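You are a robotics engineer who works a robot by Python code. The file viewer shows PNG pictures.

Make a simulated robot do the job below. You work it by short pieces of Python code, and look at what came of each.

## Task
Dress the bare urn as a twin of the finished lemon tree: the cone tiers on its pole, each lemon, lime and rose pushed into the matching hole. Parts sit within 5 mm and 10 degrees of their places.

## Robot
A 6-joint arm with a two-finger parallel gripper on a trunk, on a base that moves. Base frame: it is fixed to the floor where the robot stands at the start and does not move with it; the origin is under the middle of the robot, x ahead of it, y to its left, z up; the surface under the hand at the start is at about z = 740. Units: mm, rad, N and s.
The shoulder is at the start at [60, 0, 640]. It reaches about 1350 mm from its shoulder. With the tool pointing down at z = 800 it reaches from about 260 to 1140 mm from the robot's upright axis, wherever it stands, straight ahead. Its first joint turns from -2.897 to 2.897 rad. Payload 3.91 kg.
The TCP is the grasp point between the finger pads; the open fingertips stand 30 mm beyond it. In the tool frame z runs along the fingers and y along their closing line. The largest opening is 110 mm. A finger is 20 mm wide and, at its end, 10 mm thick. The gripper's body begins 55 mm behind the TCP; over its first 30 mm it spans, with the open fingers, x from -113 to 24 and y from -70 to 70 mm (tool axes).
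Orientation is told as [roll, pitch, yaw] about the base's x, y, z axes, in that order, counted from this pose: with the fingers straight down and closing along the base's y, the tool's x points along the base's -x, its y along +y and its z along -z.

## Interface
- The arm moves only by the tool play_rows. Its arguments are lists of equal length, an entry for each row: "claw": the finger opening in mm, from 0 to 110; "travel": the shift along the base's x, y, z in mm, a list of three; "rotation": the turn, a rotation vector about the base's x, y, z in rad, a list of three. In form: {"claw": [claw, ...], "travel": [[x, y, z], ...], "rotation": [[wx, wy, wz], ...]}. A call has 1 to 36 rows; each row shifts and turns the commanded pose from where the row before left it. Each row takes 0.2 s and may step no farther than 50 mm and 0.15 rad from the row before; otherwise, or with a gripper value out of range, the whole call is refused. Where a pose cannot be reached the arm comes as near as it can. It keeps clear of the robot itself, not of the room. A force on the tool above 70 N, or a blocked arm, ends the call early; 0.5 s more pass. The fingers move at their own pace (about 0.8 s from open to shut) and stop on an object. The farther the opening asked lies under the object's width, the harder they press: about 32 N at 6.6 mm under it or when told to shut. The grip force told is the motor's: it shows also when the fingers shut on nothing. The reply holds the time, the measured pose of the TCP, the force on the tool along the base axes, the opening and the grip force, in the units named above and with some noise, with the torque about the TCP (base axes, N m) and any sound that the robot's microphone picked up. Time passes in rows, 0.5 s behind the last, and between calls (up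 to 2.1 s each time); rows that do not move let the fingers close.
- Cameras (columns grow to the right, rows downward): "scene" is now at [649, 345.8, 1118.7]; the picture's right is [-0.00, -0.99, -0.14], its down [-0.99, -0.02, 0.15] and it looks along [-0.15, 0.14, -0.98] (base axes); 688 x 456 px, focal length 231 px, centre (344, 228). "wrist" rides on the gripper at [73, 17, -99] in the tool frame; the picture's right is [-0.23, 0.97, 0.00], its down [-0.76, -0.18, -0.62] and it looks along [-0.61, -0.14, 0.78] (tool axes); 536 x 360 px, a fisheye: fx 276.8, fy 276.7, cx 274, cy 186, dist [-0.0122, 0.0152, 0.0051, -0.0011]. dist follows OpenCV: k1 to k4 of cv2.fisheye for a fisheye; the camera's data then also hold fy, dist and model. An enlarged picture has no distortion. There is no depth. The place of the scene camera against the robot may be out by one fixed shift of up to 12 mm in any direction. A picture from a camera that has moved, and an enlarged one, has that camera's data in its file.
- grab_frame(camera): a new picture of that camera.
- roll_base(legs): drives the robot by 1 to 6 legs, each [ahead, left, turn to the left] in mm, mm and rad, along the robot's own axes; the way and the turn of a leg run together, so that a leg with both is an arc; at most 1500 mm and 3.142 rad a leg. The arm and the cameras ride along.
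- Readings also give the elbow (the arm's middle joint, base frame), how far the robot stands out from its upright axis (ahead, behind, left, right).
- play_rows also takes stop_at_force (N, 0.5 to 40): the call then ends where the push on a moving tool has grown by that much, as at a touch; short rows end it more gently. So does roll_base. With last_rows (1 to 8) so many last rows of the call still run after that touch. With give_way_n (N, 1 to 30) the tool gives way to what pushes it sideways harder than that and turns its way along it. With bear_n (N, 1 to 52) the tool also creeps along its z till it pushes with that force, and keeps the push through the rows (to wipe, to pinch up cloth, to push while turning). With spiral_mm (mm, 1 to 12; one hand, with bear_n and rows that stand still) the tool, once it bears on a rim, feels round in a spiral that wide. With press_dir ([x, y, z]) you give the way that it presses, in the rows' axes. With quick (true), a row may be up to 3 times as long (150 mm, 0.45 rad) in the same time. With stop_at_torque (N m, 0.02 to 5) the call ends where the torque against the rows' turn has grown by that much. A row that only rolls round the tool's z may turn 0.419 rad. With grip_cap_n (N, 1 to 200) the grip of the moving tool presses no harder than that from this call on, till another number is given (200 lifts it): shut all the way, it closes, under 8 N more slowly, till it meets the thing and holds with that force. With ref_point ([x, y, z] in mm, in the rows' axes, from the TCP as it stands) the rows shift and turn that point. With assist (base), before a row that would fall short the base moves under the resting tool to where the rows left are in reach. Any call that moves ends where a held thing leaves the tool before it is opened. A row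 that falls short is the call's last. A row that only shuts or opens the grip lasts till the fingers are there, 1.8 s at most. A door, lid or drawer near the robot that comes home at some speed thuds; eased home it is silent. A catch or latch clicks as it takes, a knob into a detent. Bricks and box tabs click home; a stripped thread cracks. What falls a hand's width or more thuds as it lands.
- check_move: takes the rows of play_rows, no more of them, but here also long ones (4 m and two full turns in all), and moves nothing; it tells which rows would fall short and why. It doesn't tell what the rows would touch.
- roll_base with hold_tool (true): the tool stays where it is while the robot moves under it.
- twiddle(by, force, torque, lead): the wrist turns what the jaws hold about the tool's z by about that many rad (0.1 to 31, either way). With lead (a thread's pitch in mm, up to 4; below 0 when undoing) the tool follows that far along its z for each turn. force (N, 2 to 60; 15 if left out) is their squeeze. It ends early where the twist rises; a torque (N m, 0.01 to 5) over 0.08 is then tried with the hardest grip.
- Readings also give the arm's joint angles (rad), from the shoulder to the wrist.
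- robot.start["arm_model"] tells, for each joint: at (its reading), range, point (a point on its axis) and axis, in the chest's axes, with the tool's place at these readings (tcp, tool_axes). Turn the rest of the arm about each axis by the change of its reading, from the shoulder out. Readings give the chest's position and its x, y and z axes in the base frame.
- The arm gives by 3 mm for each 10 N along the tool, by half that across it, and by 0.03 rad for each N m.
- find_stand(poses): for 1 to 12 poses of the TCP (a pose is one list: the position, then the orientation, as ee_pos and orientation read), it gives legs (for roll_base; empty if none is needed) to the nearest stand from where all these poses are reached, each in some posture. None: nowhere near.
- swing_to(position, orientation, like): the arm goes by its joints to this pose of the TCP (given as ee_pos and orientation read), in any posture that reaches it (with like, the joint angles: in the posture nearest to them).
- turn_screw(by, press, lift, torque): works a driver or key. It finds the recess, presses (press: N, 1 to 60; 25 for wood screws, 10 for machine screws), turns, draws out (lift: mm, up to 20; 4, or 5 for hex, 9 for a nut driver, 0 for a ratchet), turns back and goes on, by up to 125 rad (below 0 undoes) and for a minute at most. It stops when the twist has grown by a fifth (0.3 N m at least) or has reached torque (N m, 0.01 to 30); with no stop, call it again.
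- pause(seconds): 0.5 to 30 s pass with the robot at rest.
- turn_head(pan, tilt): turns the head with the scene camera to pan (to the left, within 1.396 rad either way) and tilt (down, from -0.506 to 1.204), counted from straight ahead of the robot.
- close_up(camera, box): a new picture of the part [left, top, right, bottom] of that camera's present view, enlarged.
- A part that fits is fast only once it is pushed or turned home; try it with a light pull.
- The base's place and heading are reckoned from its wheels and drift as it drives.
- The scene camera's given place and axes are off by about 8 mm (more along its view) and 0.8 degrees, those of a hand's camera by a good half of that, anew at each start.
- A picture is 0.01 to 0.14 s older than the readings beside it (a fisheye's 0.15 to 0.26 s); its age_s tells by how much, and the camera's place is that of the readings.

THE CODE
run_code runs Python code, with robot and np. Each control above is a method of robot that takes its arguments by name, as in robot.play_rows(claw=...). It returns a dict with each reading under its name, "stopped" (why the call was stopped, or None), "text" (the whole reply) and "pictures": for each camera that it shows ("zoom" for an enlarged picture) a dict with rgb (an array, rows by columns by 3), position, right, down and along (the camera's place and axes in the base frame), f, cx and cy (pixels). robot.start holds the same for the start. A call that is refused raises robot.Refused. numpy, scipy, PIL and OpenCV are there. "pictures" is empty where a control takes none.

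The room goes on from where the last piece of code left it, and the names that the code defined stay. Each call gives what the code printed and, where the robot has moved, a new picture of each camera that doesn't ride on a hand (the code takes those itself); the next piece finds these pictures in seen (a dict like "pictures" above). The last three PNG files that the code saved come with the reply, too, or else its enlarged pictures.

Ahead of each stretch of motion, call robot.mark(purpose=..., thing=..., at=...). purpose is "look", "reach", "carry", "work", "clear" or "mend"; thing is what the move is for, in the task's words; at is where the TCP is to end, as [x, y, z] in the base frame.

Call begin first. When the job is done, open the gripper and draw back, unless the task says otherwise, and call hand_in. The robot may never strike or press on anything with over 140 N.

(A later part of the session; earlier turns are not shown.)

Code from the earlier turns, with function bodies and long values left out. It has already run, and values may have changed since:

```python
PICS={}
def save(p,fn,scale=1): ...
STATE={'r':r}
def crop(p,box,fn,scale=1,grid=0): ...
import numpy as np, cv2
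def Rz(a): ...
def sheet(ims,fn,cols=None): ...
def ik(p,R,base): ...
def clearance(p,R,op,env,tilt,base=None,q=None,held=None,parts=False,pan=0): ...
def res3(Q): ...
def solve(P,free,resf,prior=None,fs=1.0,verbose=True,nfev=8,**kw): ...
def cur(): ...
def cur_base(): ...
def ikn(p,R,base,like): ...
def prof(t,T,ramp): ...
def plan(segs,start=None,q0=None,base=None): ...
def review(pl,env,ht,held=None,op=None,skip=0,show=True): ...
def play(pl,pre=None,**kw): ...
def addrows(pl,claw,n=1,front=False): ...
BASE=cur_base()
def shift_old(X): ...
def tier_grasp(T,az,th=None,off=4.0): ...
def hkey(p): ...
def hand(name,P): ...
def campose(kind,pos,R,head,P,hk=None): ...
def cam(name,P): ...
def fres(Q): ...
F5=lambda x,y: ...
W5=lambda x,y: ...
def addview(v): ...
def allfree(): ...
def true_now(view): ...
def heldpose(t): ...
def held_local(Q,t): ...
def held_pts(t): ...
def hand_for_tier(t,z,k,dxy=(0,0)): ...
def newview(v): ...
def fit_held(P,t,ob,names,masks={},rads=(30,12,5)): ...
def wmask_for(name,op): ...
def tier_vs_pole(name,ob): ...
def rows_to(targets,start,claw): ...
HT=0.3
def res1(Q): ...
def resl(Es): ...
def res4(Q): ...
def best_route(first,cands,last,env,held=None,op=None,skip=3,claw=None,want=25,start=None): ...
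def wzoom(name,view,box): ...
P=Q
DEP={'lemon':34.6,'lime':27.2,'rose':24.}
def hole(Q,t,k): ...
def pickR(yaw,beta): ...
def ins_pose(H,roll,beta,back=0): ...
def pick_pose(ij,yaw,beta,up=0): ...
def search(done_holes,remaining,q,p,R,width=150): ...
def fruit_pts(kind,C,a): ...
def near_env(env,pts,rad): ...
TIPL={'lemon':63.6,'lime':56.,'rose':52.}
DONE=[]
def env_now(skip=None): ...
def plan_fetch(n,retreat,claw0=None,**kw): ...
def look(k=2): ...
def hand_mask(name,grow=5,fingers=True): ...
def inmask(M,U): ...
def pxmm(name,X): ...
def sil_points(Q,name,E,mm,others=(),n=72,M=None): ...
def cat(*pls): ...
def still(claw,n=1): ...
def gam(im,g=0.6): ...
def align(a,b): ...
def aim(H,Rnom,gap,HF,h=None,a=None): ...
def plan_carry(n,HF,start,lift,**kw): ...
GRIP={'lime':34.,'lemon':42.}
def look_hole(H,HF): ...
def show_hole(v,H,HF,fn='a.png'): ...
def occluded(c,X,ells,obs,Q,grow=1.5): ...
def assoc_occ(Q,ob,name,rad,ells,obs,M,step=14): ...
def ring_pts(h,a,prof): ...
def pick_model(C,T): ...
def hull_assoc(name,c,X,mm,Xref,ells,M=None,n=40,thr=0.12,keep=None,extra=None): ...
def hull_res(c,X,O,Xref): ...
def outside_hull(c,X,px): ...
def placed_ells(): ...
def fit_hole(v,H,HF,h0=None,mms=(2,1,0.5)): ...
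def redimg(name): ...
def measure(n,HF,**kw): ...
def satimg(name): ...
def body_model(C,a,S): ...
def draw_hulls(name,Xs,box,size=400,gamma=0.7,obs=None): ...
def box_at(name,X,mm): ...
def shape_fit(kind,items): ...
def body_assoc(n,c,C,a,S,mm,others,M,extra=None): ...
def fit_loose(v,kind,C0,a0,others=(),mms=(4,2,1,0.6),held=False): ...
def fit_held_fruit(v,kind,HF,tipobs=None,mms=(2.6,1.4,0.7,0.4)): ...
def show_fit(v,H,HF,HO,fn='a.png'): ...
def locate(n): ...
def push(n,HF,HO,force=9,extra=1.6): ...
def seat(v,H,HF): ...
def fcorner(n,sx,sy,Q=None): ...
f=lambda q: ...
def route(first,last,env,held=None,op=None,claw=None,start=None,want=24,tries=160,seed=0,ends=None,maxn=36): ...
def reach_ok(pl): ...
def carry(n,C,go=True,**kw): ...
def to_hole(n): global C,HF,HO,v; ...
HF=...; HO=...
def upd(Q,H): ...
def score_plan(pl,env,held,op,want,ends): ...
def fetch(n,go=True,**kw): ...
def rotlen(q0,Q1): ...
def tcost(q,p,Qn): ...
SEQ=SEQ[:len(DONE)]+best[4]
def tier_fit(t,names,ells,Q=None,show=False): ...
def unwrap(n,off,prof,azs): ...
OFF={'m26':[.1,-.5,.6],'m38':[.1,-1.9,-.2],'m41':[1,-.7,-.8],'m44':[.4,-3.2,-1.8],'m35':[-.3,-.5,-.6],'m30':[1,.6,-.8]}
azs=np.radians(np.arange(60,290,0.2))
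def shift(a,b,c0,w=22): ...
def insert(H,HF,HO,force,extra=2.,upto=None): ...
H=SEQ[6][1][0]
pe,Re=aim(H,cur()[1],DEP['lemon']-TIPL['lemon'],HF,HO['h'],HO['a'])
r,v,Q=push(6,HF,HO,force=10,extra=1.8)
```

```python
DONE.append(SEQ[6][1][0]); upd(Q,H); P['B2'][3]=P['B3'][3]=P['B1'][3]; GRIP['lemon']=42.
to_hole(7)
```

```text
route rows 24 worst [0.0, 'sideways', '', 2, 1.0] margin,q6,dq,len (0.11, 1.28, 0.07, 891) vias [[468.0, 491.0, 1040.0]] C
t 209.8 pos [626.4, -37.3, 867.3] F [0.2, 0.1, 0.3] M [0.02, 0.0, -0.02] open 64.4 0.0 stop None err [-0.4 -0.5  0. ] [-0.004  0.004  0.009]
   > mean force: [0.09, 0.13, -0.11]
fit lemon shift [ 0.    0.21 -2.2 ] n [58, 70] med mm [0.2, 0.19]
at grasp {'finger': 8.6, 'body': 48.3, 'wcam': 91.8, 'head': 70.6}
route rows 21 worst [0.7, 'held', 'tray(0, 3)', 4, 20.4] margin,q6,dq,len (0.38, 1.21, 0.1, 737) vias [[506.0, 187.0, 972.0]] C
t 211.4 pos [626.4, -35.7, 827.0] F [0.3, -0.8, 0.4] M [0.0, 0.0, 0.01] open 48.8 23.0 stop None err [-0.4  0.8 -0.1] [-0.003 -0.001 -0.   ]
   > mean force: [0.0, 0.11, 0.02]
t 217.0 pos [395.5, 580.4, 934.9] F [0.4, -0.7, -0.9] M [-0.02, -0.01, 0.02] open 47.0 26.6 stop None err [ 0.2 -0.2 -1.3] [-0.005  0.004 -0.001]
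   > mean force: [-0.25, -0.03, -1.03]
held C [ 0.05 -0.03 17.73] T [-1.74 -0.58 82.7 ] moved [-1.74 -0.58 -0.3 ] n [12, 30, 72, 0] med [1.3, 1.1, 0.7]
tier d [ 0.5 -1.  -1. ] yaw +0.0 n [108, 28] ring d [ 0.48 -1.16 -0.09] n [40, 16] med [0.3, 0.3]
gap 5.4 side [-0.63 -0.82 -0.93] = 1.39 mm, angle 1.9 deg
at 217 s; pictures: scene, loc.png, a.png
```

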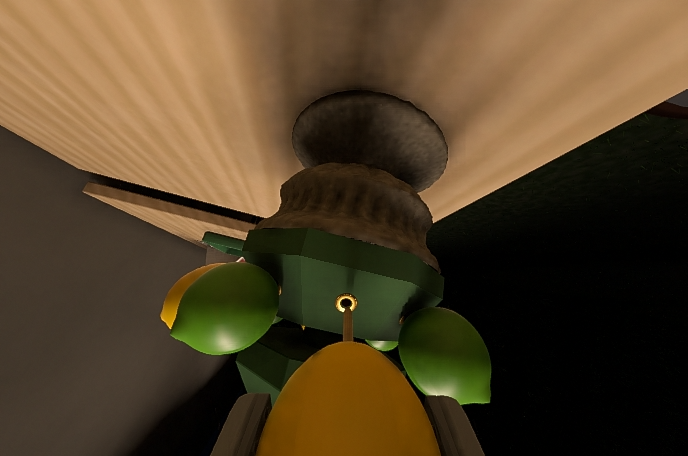

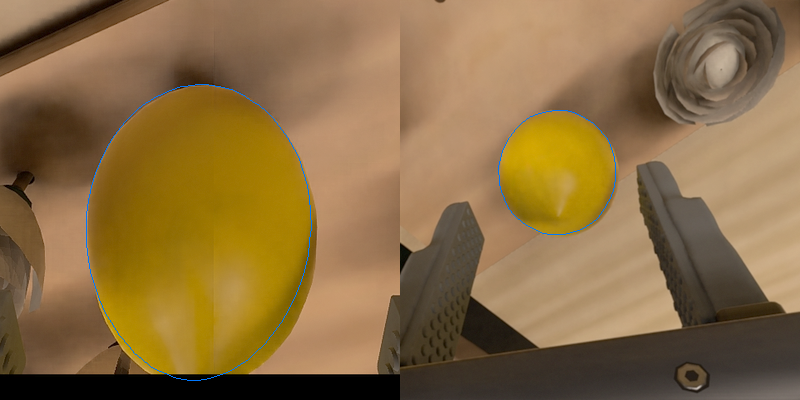

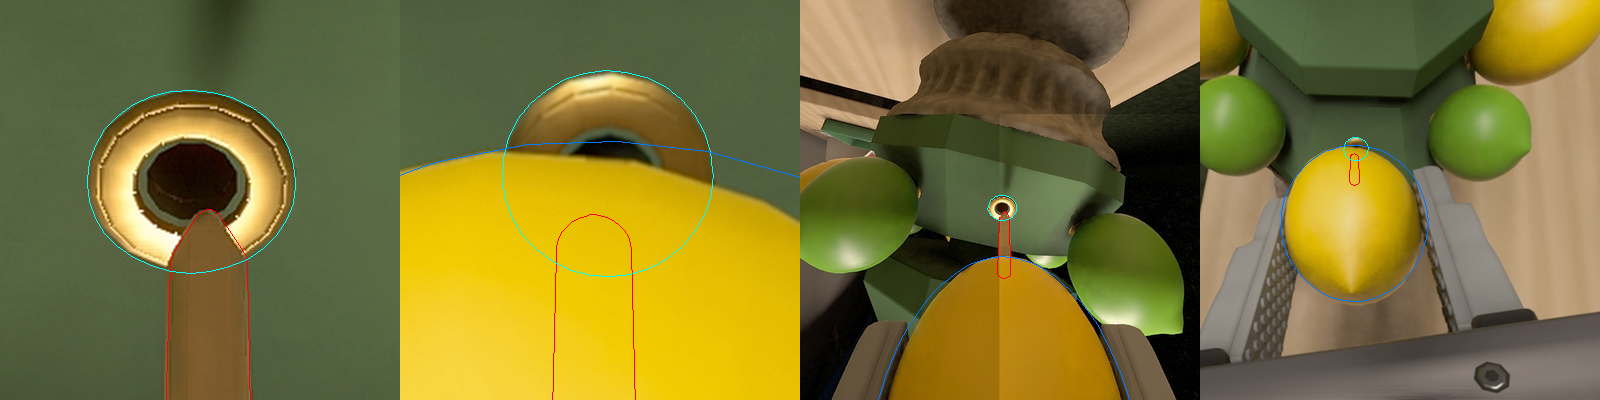

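```python
H=SEQ[7][1][0]; upd(HO['Q'],H); HF['C']=HF['C']+[-0.5,0,0]
r,v,Q=push(7,HF,HO,force=10,extra=1.8)
```

```text
t 219.0 pos [390.1, 611.1, 913.1] F [0.9, -1.4, 0.8] M [0.06, -0.01, -0.05] open 47.4 20.8 stop None err [1.  1.5 0.3] [0.005 0.001 0.001]
depth 32.6 of 30.0 Fax 1.7 unturn 0.0
fit lemon shift [-0.12  0.33  0.4 ] n [13, 32] med mm [0.22, 0.21]
SEAT centre 34.6 off the face (model 35.0), side 0.7; tier d [ 1.3  0.8 -1.1] yaw -0.2 [99, 18]
at 219 s; pictures: scene, b.png
```

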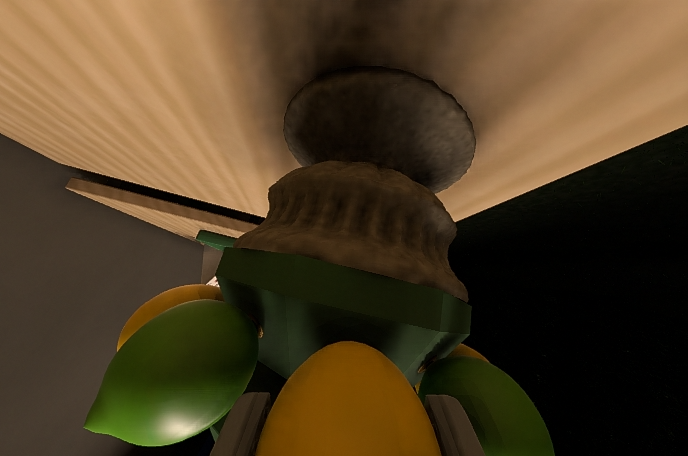

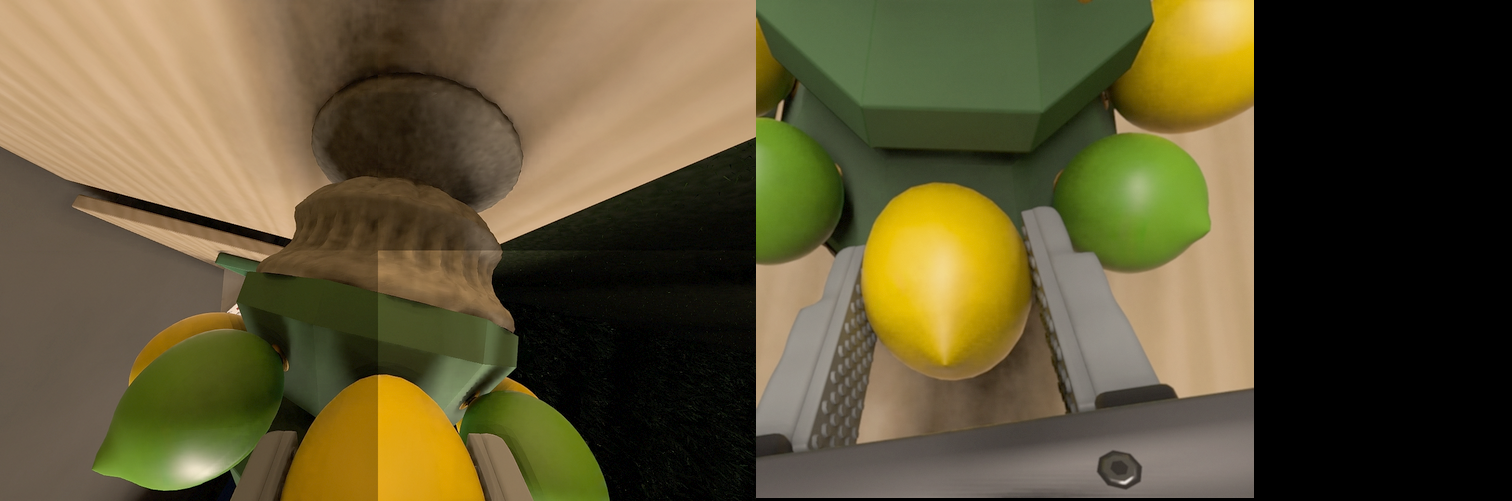

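```python
DONE.append(SEQ[7][1][0]); upd(Q,H)
print(to_hole(8))
```

```text
route rows 17 worst [0.4, 'sideways', '', 2, 0.6] margin,q6,dq,len (0.36, 1.19, 0.09, 637) vias [] C
t 224.2 pos [446.2, 5.0, 866.5] F [0.0, -0.2, 0.0] M [-0.01, 0.02, -0.04] open 64.4 0.0 stop None err [ 0.6  0.1 -0.8] [-0.002  0.003 -0.001]
   > mean force: [0.06, 0.13, -0.04]
fit lemon shift [ 0.26  0.93 -2.05] n [62, 71] med mm [0.13, 0.31]
at grasp {'finger': 16.5, 'body': 64.0, 'wcam': 62.8, 'head': 35.7}
route rows 20 worst [0.3, 'held', 'tray(2, 2)', 5, 24.3] margin,q6,dq,len (0.24, 0.79, 0.16, 704) vias [[322.0, 372.0, 1007.0]] C
t 225.8 pos [444.0, 5.3, 827.3] F [0.2, -0.2, 1.7] M [-0.01, -0.05, 0.0] open 49.5 21.8 stop None err [-1.9 -0.5  0.1] [-0.002 -0.006 -0.003]
   > mean force: [0.35, -0.06, 0.47]
t 231.3 pos [300.1, 610.9, 1003.6] F [-1.0, -0.7, -1.4] M [-0.02, 0.0, -0.01] open 47.5 25.9 stop None err [-2.1 -1.8 -0.5] [-0.008  0.    -0.001]
   > mean force: [-0.07, -0.08, -0.82]
held C [ 1.22 -0.66 18.29] T [-0.53 -1.67 83.26] moved [-0.53 -1.67  0.26] n [11, 31, 45, 0] med [0.9, 1.4, 1.4]
tier d [ 0.8 -0.3 -0.6] yaw -0.7 n [114, 38] ring d [-0.23 -0.45 -0.4 ] n [39, 8] med [0.4, 2.2]
gap 8.9 side [-2.8   0.38 -1.68] = 3.28 mm, angle 2.3 deg
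True
at 231 s; pictures: scene, loc.png, a.png
```

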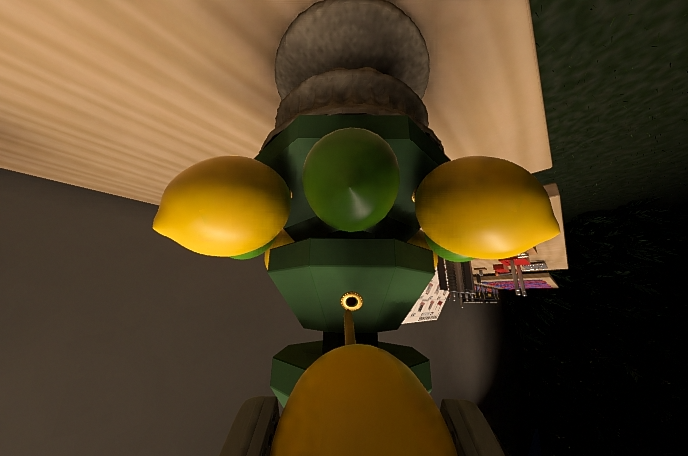

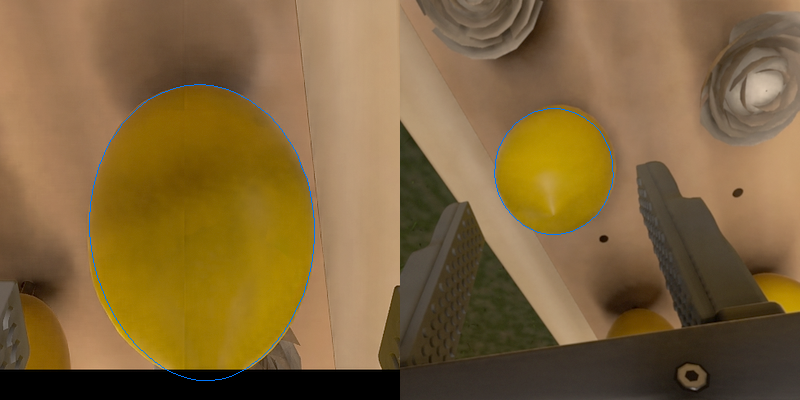

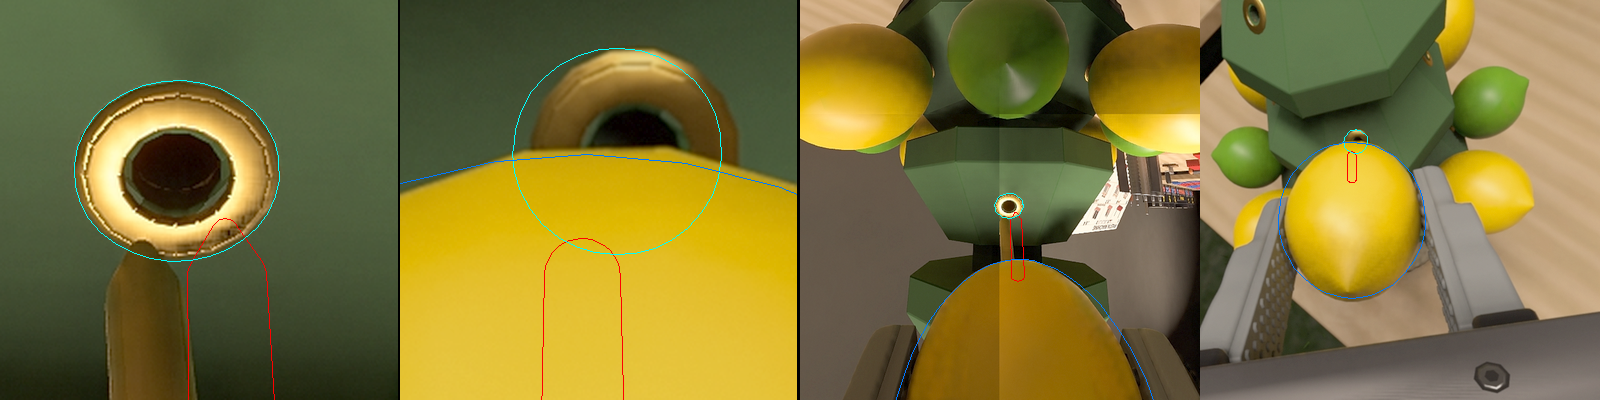

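```python
import glob,re,os
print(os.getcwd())
src={}
for fn in sorted(glob.glob('lib*.py'),key=lambda s:(len(s),s)):
    t=open(fn).read()
    for m in re.finditer(r'^def (\w+)\(.*?(?=^\S|\Z)',t,flags=re.S|re.M):
        src[m.group(1)]=(fn,m.group(0))
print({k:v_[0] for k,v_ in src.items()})
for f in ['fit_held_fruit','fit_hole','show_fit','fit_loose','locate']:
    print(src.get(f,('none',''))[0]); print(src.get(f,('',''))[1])
```

```text
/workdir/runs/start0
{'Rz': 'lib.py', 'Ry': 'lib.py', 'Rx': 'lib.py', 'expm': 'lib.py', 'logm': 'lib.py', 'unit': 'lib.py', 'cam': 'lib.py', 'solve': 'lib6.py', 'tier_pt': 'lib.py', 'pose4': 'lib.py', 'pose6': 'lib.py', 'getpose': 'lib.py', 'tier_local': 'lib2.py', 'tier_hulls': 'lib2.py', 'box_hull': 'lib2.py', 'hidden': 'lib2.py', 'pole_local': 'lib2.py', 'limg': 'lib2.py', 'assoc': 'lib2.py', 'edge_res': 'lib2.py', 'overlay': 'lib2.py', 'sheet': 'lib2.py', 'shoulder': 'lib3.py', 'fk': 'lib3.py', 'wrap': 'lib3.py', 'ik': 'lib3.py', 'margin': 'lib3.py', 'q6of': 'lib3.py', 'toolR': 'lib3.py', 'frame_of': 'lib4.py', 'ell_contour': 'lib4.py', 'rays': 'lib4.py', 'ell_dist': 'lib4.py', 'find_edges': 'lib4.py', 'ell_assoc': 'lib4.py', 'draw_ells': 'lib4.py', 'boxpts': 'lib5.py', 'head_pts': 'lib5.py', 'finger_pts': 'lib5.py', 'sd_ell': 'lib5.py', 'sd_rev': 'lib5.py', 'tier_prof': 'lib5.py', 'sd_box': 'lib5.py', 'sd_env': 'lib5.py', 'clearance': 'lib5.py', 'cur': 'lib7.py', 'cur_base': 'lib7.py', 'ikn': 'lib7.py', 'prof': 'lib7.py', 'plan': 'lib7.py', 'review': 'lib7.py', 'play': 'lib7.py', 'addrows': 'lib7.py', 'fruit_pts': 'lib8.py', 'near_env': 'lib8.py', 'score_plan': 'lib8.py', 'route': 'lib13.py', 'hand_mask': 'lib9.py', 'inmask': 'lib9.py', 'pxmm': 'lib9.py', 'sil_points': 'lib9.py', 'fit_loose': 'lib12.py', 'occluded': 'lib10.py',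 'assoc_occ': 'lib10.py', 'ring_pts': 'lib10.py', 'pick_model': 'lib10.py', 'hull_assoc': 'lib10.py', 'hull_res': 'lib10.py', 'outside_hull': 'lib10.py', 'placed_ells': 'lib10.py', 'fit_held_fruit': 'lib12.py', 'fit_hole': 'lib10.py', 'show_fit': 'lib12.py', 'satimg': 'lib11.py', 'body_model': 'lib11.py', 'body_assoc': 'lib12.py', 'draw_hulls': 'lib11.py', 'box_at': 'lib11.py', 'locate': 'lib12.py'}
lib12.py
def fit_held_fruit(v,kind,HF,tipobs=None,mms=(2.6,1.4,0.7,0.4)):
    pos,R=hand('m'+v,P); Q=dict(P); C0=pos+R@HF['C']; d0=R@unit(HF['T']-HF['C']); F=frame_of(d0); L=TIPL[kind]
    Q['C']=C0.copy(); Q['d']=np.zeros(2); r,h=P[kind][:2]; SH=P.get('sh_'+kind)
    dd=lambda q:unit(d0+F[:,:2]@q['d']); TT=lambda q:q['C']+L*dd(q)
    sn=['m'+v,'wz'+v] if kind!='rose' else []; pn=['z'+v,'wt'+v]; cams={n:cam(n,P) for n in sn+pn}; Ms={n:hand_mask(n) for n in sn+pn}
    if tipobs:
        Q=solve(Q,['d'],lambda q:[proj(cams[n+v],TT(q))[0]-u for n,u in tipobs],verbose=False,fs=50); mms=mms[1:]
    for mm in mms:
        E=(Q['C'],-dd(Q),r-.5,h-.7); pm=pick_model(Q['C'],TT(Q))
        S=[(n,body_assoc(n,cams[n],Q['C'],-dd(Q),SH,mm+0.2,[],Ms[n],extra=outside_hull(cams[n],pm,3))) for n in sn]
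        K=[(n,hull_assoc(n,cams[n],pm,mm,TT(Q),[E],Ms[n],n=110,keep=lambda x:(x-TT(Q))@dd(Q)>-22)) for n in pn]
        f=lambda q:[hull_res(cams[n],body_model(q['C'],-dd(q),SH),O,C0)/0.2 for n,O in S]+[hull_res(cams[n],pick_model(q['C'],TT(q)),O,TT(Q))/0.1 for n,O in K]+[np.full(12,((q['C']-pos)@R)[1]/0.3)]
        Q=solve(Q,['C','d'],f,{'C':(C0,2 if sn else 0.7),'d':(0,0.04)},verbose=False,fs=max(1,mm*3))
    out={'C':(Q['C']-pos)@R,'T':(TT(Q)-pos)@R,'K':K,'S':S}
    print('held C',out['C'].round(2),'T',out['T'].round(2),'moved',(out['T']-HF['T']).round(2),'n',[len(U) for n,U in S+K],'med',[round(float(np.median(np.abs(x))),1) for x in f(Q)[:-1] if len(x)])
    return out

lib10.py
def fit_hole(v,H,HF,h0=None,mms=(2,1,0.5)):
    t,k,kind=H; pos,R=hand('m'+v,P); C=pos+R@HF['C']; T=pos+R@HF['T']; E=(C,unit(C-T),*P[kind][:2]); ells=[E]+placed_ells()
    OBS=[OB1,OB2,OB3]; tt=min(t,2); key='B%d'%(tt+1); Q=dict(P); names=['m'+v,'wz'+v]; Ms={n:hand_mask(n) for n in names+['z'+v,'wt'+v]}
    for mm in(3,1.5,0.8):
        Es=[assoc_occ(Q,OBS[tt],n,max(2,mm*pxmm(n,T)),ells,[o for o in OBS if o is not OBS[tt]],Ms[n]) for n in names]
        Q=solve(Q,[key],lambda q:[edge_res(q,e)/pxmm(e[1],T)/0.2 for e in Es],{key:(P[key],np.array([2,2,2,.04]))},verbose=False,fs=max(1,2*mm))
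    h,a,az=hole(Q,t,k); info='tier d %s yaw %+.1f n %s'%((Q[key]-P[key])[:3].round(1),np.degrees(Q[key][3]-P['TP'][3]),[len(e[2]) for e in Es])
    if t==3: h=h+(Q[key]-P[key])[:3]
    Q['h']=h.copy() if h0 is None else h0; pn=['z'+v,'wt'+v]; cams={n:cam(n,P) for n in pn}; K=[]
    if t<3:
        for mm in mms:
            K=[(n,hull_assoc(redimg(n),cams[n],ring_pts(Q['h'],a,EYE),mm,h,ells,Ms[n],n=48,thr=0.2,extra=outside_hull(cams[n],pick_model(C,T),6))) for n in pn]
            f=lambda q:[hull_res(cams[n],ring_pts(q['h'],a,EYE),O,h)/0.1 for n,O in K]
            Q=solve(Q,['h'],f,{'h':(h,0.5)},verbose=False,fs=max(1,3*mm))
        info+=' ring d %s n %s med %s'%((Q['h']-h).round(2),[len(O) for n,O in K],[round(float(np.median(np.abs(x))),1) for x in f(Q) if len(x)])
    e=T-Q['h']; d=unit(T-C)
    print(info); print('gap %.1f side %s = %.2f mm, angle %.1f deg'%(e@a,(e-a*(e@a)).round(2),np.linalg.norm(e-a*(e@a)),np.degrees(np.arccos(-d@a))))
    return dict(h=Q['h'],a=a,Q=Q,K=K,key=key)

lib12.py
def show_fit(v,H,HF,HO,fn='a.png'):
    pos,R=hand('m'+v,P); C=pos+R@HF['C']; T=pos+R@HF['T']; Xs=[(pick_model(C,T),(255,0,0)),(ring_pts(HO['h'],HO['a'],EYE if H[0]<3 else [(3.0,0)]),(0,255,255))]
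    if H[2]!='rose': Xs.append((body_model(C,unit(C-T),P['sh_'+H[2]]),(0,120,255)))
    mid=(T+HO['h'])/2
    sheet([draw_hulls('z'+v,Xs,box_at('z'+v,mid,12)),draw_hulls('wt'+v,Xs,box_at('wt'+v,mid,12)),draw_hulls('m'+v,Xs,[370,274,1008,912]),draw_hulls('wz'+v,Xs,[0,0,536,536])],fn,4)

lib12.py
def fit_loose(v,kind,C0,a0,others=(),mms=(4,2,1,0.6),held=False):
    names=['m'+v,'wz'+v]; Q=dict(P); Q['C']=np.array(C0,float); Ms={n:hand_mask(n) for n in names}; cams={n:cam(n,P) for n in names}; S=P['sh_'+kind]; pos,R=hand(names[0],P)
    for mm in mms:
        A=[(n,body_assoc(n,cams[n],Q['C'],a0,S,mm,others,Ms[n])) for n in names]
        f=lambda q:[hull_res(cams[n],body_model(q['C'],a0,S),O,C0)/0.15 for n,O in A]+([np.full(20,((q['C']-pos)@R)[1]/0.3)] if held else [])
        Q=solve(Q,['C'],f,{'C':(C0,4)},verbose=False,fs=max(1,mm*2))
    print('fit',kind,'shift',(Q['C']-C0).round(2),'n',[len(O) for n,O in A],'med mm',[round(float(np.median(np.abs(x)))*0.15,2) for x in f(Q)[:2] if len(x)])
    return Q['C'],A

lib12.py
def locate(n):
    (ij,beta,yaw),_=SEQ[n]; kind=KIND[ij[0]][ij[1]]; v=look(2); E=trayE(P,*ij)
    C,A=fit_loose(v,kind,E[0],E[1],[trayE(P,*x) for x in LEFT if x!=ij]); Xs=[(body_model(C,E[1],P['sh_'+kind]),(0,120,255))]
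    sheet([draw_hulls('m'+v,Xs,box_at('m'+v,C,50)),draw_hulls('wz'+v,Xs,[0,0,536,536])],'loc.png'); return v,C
at 231 s; pictures: none, as the robot has not moved
```

```python
H=SEQ[8][1][0]
pos,R=hand('m'+v,P); mid=(pos+R@HF['T']+HO['h'])/2; b=np.array(box_at('z'+v,mid,12),float); print(b)
u=b[:2]+np.array([143,240])/400*(b[2:]-b[:2]); print(u)
HF=fit_held_fruit(v,'lemon',STATE['HF'],tipobs=[('z',u)],mms=(2.6,2,1.4,0.7,0.4)); HO=fit_hole(v,H,HF); show_fit(v,H,HF,HO)
```

```text
[240.215 111.38  458.914 330.079]
[318.4   242.599]
held C [ 1.27  0.35 17.94] T [ 0.65  3.05 82.88] moved [ 0.65  3.05 -0.12] n [12, 27, 71, 0] med [1.8, 1.2, 0.7]
tier d [ 0.8 -0.4 -0.6] yaw -0.6 n [115, 38] ring d [-0.19 -0.36 -0.39] n [43, 8] med [0.4, 2.2]
gap 9.3 side [ 1.56 -1.55 -0.68] = 2.30 mm, angle 2.3 deg
at 231 s; pictures: a.png
```

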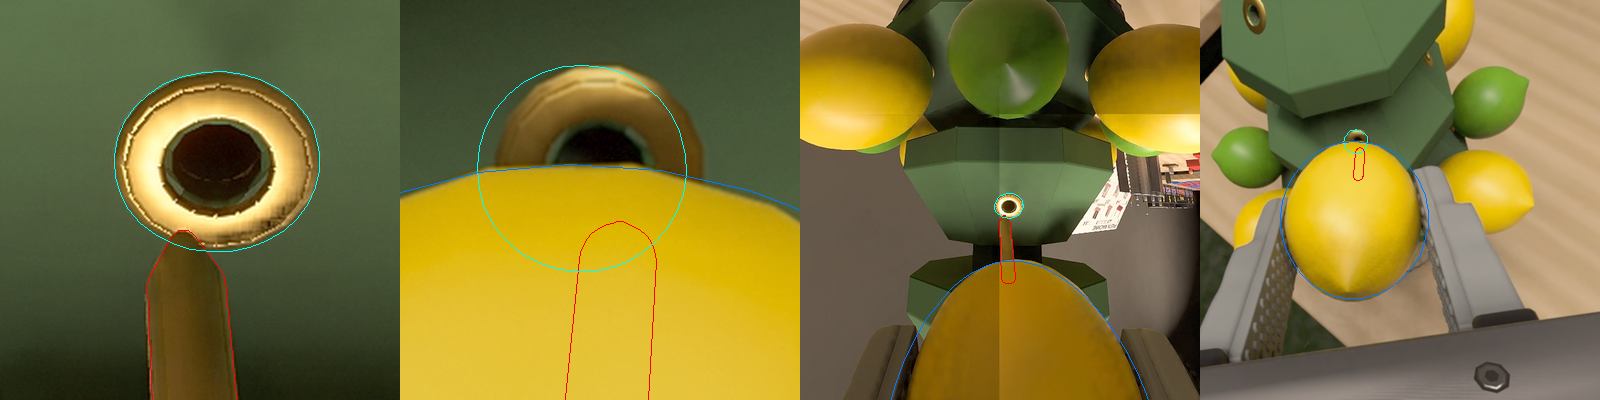

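```python
upd(HO['Q'],H); r,v,Q=push(8,HF,HO,force=10,extra=1.8)
```

```text
t 233.5 pos [318.5, 638.1, 980.9] F [-1.0, -0.7, -0.4] M [-0.07, 0.02, 0.02] open 47.5 26.1 stop None err [-0.2 -0.5  1.3] [ 0.002 -0.001 -0.001]
depth 30.6 of 30.0 Fax 0.7 unturn 0.0
fit lemon shift [-0.23  0.38 -0.2 ] n [13, 30] med mm [0.16, 0.24]
SEAT centre 34.9 off the face (model 35.0), side 0.9; tier d [ 0.7  0.9 -0.3] yaw +0.3 [96, 31]
at 234 s; pictures: scene, b.png
```

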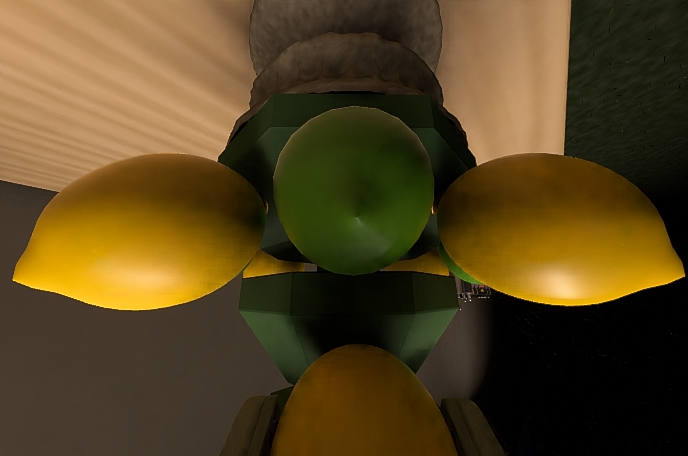

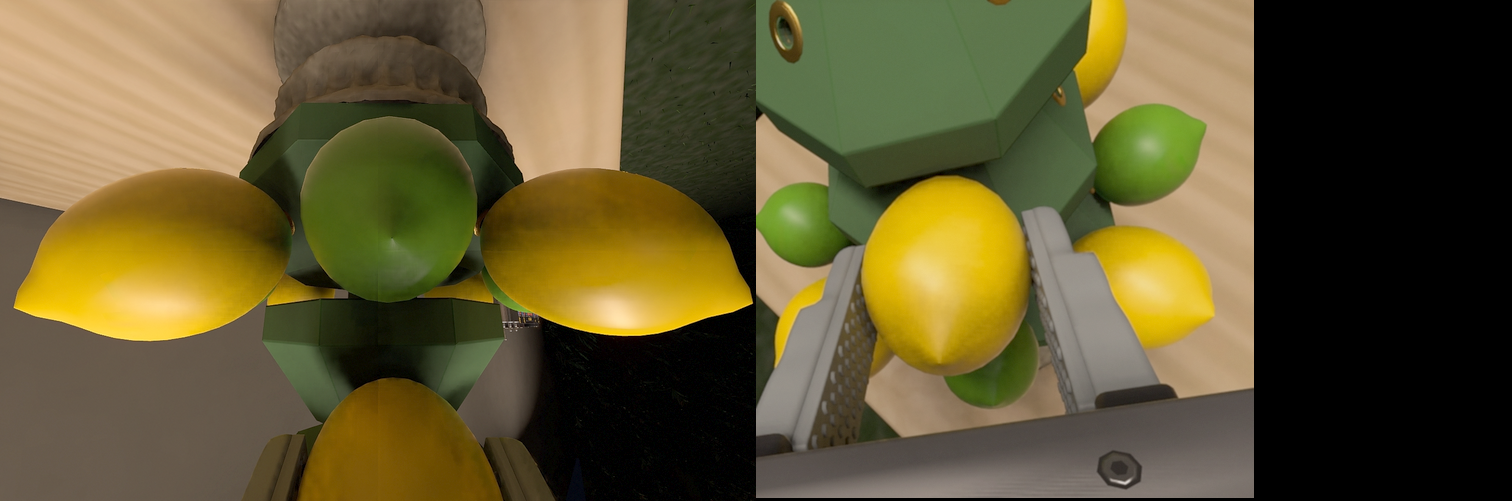

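```python
DONE.append(H); upd(Q,H)
print(to_hole(9))
```

```text
route rows 22 worst [0.2, 'sideways', '', 2, 0.8] margin,q6,dq,len (0.23, 0.73, 0.15, 846) vias [] C
t 239.7 pos [556.0, -121.2, 866.3] F [-0.9, -0.1, 0.1] M [-0.03, -0.04, 0.01] open 64.3 0.0 stop None err [-0.3  1.9 -0.7] [-0.001  0.004 -0.003]
   > mean force: [0.13, -0.02, -0.06]
fit lemon shift [-0.43  0.1  -0.85] n [69, 61] med mm [0.1, 0.36]
at grasp {'finger': 10.8, 'body': 34.6, 'wcam': 82.8, 'head': 41.7}
route rows 23 worst [0.9, 'held', 'tray(1, 2)', 7, 24.9] margin,q6,dq,len (0.1, 1.04, 0.09, 860) vias [[461.0, 274.0, 1005.0]] C
t 241.3 pos [556.4, -124.3, 828.5] F [0.6, 0.6, 1.1] M [0.01, -0.09, 0.02] open 49.9 24.4 stop None err [ 0.5 -1.3  0.3] [ 0.003 -0.006 -0.003]
   > mean force: [0.37, -0.17, 0.21]
t 247.3 pos [465.0, 651.9, 1005.5] F [0.1, 0.4, -1.3] M [0.01, 0.03, -0.02] open 49.6 30.9 stop None err [ 1.5 -0.7 -1. ] [0.002 0.001 0.001]
   > mean force: [0.07, 0.11, -1.11]
held C [ 1.57 -0.1  18.41] T [ 8.79  1.41 82.99] moved [-2.49  1.41  0.97] n [14, 31, 56, 16] med [1.0, 1.4, 0.7, 0.5]
tier d [ 1.6 -1.3 -0.1] yaw +0.2 n [93, 61] ring d [ 0.03  0.55 -0.62] n [39, 38] med [0.7, 1.8]
gap 6.2 side [ 2.06  0.45 -2.17] = 3.03 mm, angle 3.7 deg
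True
at 247 s; pictures: scene, loc.png, a.png
```

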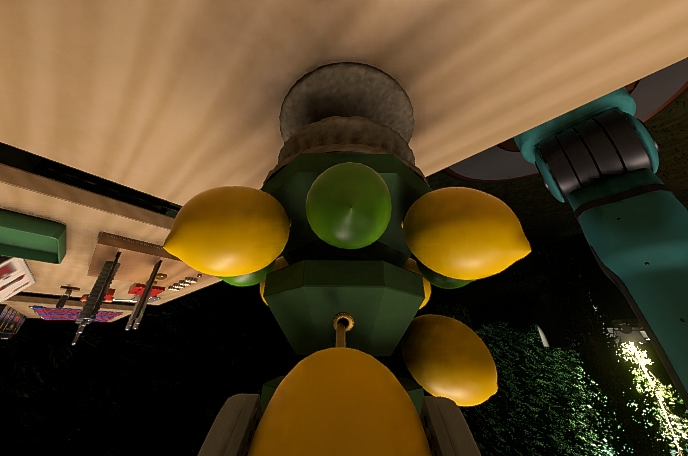

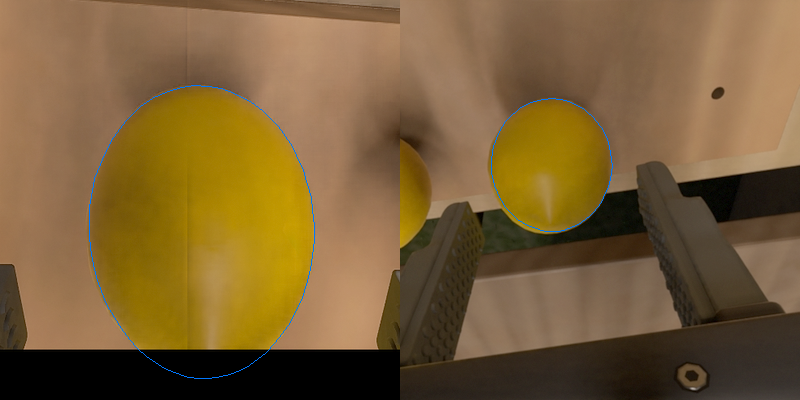

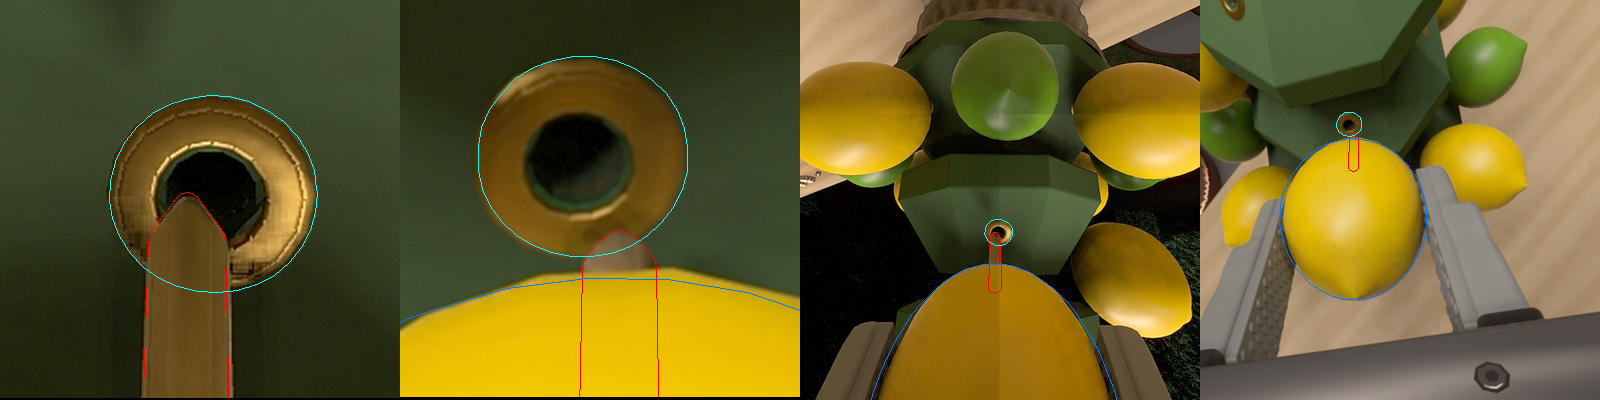

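```python
H=SEQ[9][1][0]; upd(HO['Q'],H); r,v,Q=push(9,HF,HO,force=10,extra=2.2)
```

```text
t 249.7 pos [439.4, 668.3, 983.1] F [2.8, 0.4, 1.3] M [0.04, 0.0, 0.01] open 49.6 31.1 stop None err [-0.3  0.5  1.5] [ 0.004  0.003 -0.001]
depth 31.8 of 30.0 Fax 2.5 unturn 0.0
fit lemon shift [-0.   0.3 -0.1] n [16, 36] med mm [0.11, 0.28]
SEAT centre 34.8 off the face (model 35.0), side 0.7; tier d [-0.2  1.2 -0. ] yaw +0.5 [94, 31]
at 250 s; pictures: scene, b.png
```

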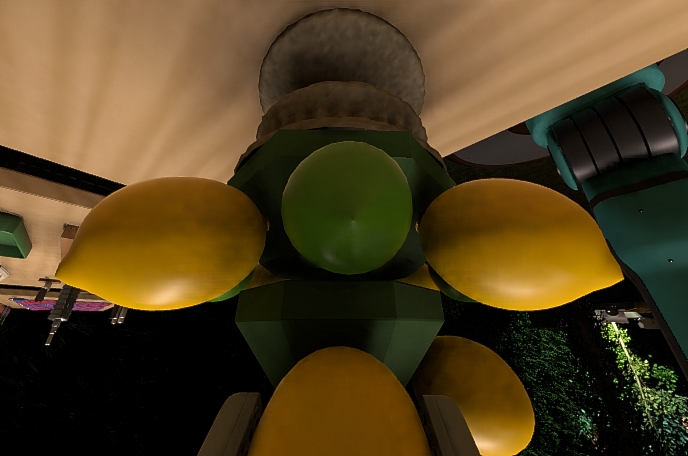

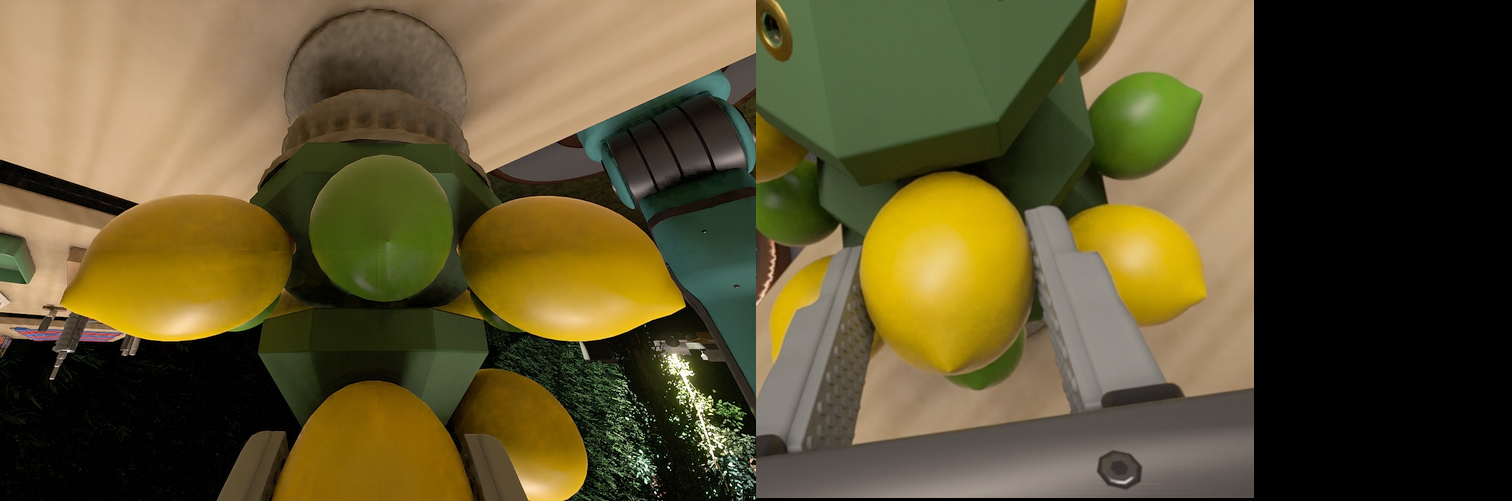

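```python
DONE.append(H); upd(Q,H)
print(to_hole(10))
```

```text
route rows 19 worst [0.9, 'sideways', '', 2, 0.1] margin,q6,dq,len (0.09, 0.62, 0.11, 646) vias [[502.0, 565.0, 1014.0], [535.0, 300.0, 997.0]] C
t 255.4 pos [589.2, 112.2, 863.6] F [0.0, -0.1, -0.3] M [0.0, -0.06, 0.01] open 64.5 0.1 stop None err [-0.9 -0.3 -1.3] [ 0.007 -0.004  0.   ]
   > mean force: [0.07, -0.1, -0.1]
fit lemon shift [-0.33  1.01 -1.68] n [56, 65] med mm [0.13, 0.23]
at grasp {'finger': 7.4, 'body': 19.9, 'wcam': 46.9, 'head': 58.8}
route rows 25 worst [0.8, 'held', "(0, 0, 'lemon')", 20, 20.6] margin,q6,dq,len (0.12, 0.55, 0.1, 844) vias [[504.0, 281.0, 959.0], [521.0, 708.0, 1011.0]] C
t 257.1 pos [590.1, 113.7, 825.4] F [0.5, -0.1, -0.3] M [0.0, 0.02, -0.02] open 49.2 20.9 stop None err [0.3 0.2 0.2] [-0.007  0.005  0.001]
   > mean force: [0.13, -0.45, -0.22]
t 263.5 pos [422.4, 808.4, 1009.6] F [0.0, -0.2, 0.1] M [0.0, 0.0, -0.01] open 47.2 26.5 stop None err [ 0.6  0.3 -0.5] [-0.001 -0.006  0.002]
   > mean force: [0.08, -0.05, -0.96]
held C [ 0.17 -1.09 17.51] T [30.83  0.33 74.81] moved [-1.67  0.33  0.51] n [13, 24, 0, 73] med [0.9, 0.6, 0.7]
tier d [-0.6 -1.1 -1.4] yaw +1.0 n [78, 55] ring d [0.07 0.03 1.79] n [0, 48] med [0.8]
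gap 8.4 side [ 1.78  1.35 -2.95] = 3.69 mm, angle 2.4 deg
True
at 264 s; pictures: scene, loc.png, a.png
```

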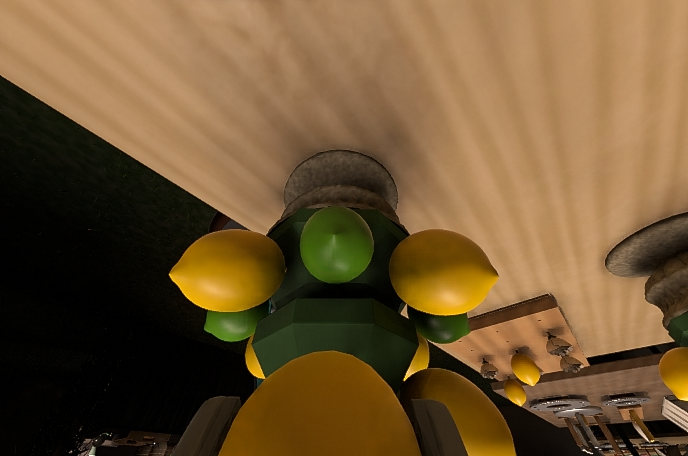

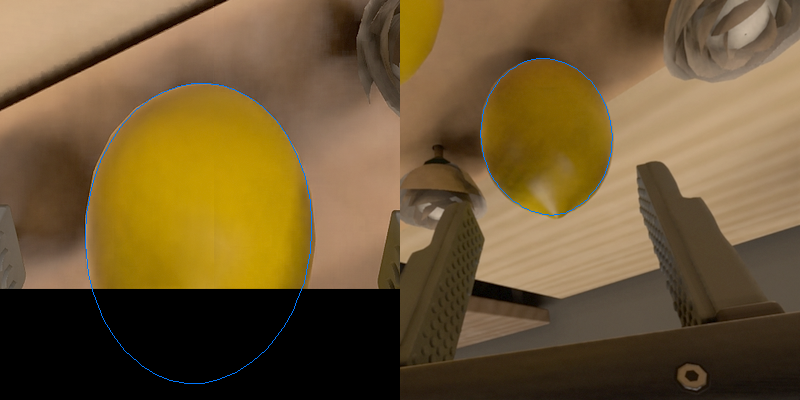

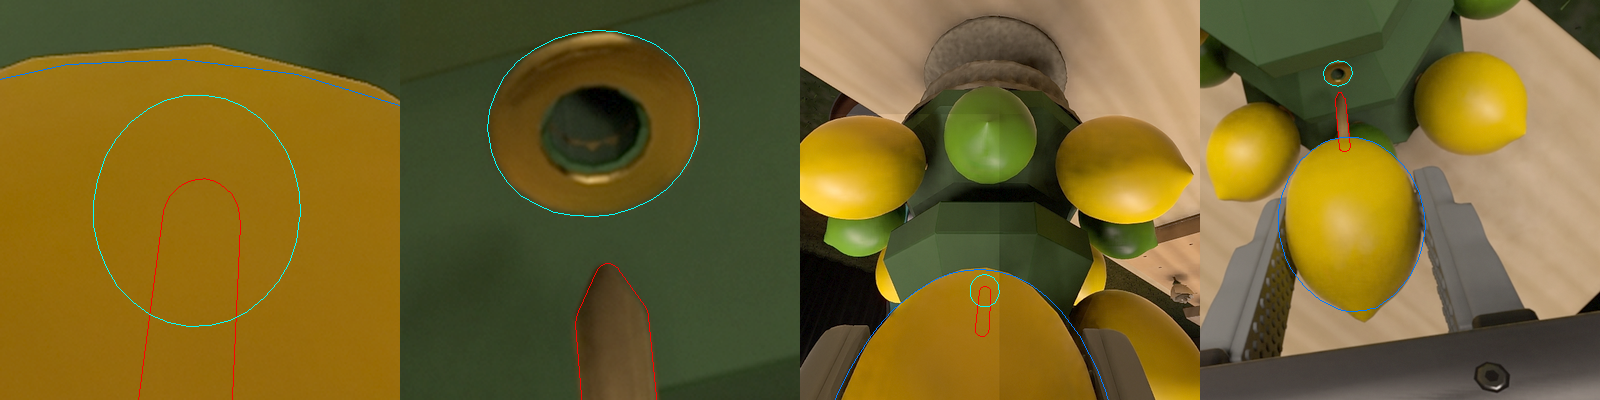

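```python
H=SEQ[10][1][0]; upd(HO['Q'],H); r,v,Q=push(10,HF,HO,force=10,extra=2.0)
```

```text
t 265.3 pos [416.5, 803.2, 1007.5] F [1.8, 0.1, 1.0] M [-0.02, -0.02, 0.06] open 47.2 26.8 stop stopped in row 6: the force on the tool changed by as much as was asked; the commanded pose now lies on the row's line, as far along as the tool got err [12.2 22.8 20.2] [-0.006 -0.     0.02 ]
   > stopped in row 6: the force on the tool changed by as much as was asked; the commanded pose now lies on the row's line, as far along as the tool got
depth -0.7 of 30.0 Fax 1.4 unturn -1.0
fit lemon shift [-0.93  0.43 -0.12] n [13, 25] med mm [0.31, 0.31]
SEAT centre 64.2 off the face (model 35.0), side 2.7; tier d [ 0.7 -0.4  1. ] yaw +0.7 [86, 46]
at 265 s; pictures: scene, b.png
```

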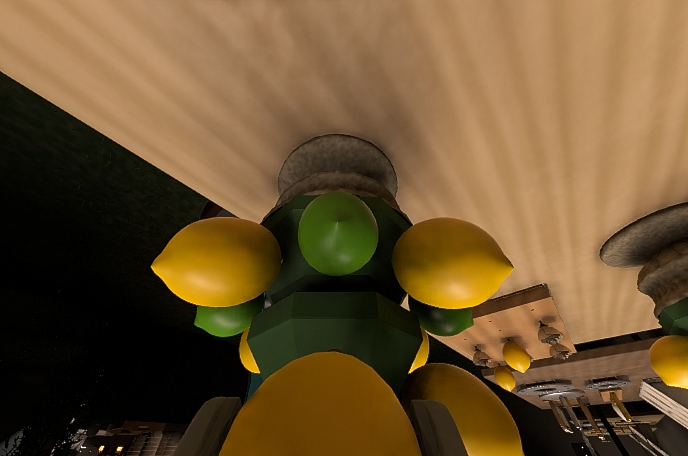

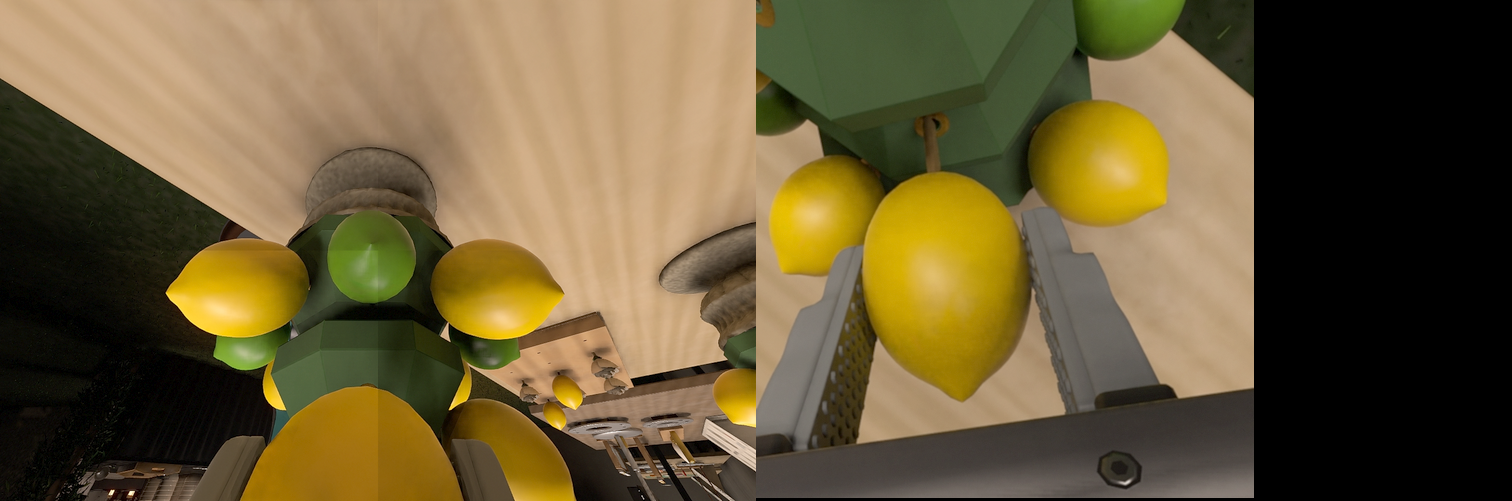

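```python
HF0=HF; HO0=HO
v,HF,HO=measure(10,HF)
print(HO['h'],HO0['h'],hole(P,1,1)[0])
```

```text
held C [ 0.18 -0.29 17.53] T [31.12 -0.57 74.69] moved [ 0.29 -0.9  -0.11] n [14, 26, 0, 73] med [1.3, 1.2, 0.4]
tier d [ 0.6 -0.4  1. ] yaw +0.8 n [86, 47] ring d [-0.01  0.07 -0.7 ] n [7, 33] med [1.2, 1.5]
gap -0.3 side [-0.37 -1.95  2.66] = 3.32 mm, angle 2.0 deg
[387.842 750.866 952.801] [386.471 750.217 952.824] [387.04  751.322 952.454]
at 265 s; pictures: a.png
```

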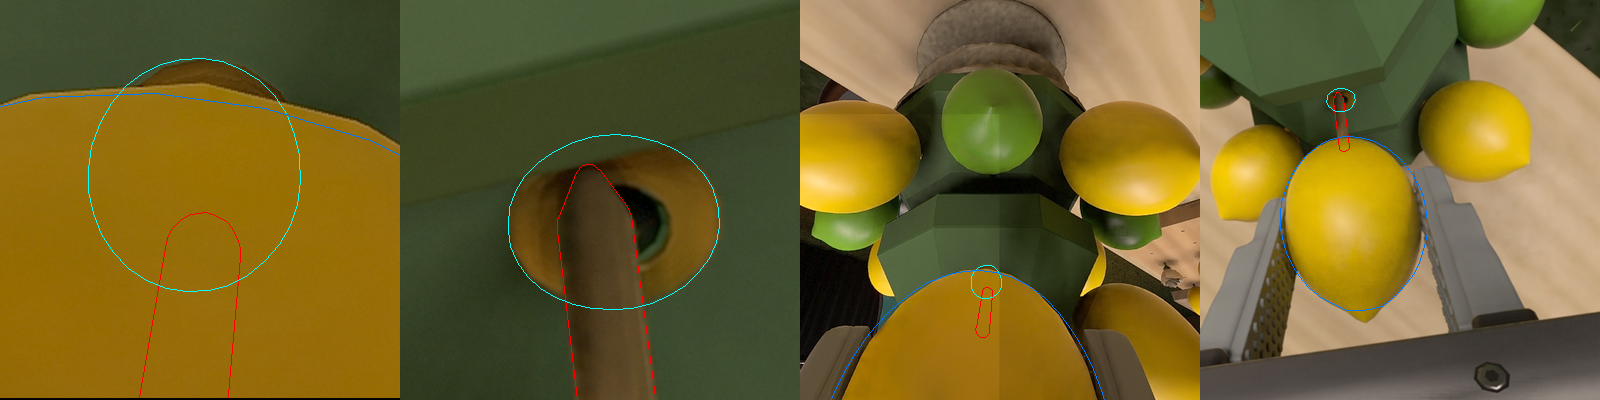

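```python
print(cur()); print(hand('m'+v,P)); print(hand('wt'+v,P))
```

```text
(array([ 416.5,  803.2, 1007.5]), array([[-0.45 , -0.868, -0.209],
       [-0.767,  0.496, -0.406],
       [ 0.456, -0.022, -0.889]]))
(array([ 416.5,  803.2, 1007.5]), array([[-0.45 , -0.868, -0.209],
       [-0.767,  0.496, -0.406],
       [ 0.456, -0.022, -0.889]]))
(array([ 416.5,  803.2, 1007.5]), array([[-0.45 , -0.868, -0.209],
       [-0.767,  0.496, -0.406],
       [ 0.456, -0.022, -0.889]]))
at 265 s; pictures: none, as the robot has not moved
```

```python
def repush(n,HF,HO,force=10,extra=2.0):
    H=SEQ[n][1][0]; p0,R0=cur(); kind=H[2]; depth=TIPL[kind]-DEP[kind]; h,a=HO['h'],HO['a']
    robot.mark(purpose='mend',thing=kind,at=aim(H,R0,-depth,HF,h,a)[0].round(1).tolist())
    T=[(p0+a*3,R0)]+[aim(H,R0,g,HF,h,a) for g in [3.2,2.5,0.5,-2,-6]+list(np.arange(-11,-depth-extra+2,-5.))+[-depth-extra]]
    r=play(rows_to(T,(p0,R0),STATE['claw']),stop_at_force=force); p,R=cur(); e=p+R@HF['T']-h
    print('depth %.1f of %.1f Fax %.1f'%(-e@a,depth,np.array(r['ft_force'])@a))
    v=look(2); Q=seat(v,H,HF)
    sheet([gam(crop('m'+v,[0,0,1376,912],None,0.55),0.7),gam(crop('wz'+v,[0,0,536,536],None,0.93),0.7)],'b.png'); return r,v,Q
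upd(HO['Q'],H); r,v,Q=repush(10,HF,HO)
```

```text
t 268.0 pos [405.2, 780.8, 987.1] F [2.2, 3.3, 2.7] M [0.03, 0.02, 0.0] open 47.2 26.1 stop None err [-0.4 -0.3 -0.2] [ 0.008  0.009 -0.003]
depth 32.5 of 30.0 Fax 4.8
fit lemon shift [-0.11  0.31 -0.06] n [10, 15] med mm [0.23, 0.15]
SEAT centre 34.2 off the face (model 35.0), side 1.2; tier d [-0.2 -1.8  0. ] yaw +0.6 [85, 12]
at 268 s; pictures: scene, b.png
```

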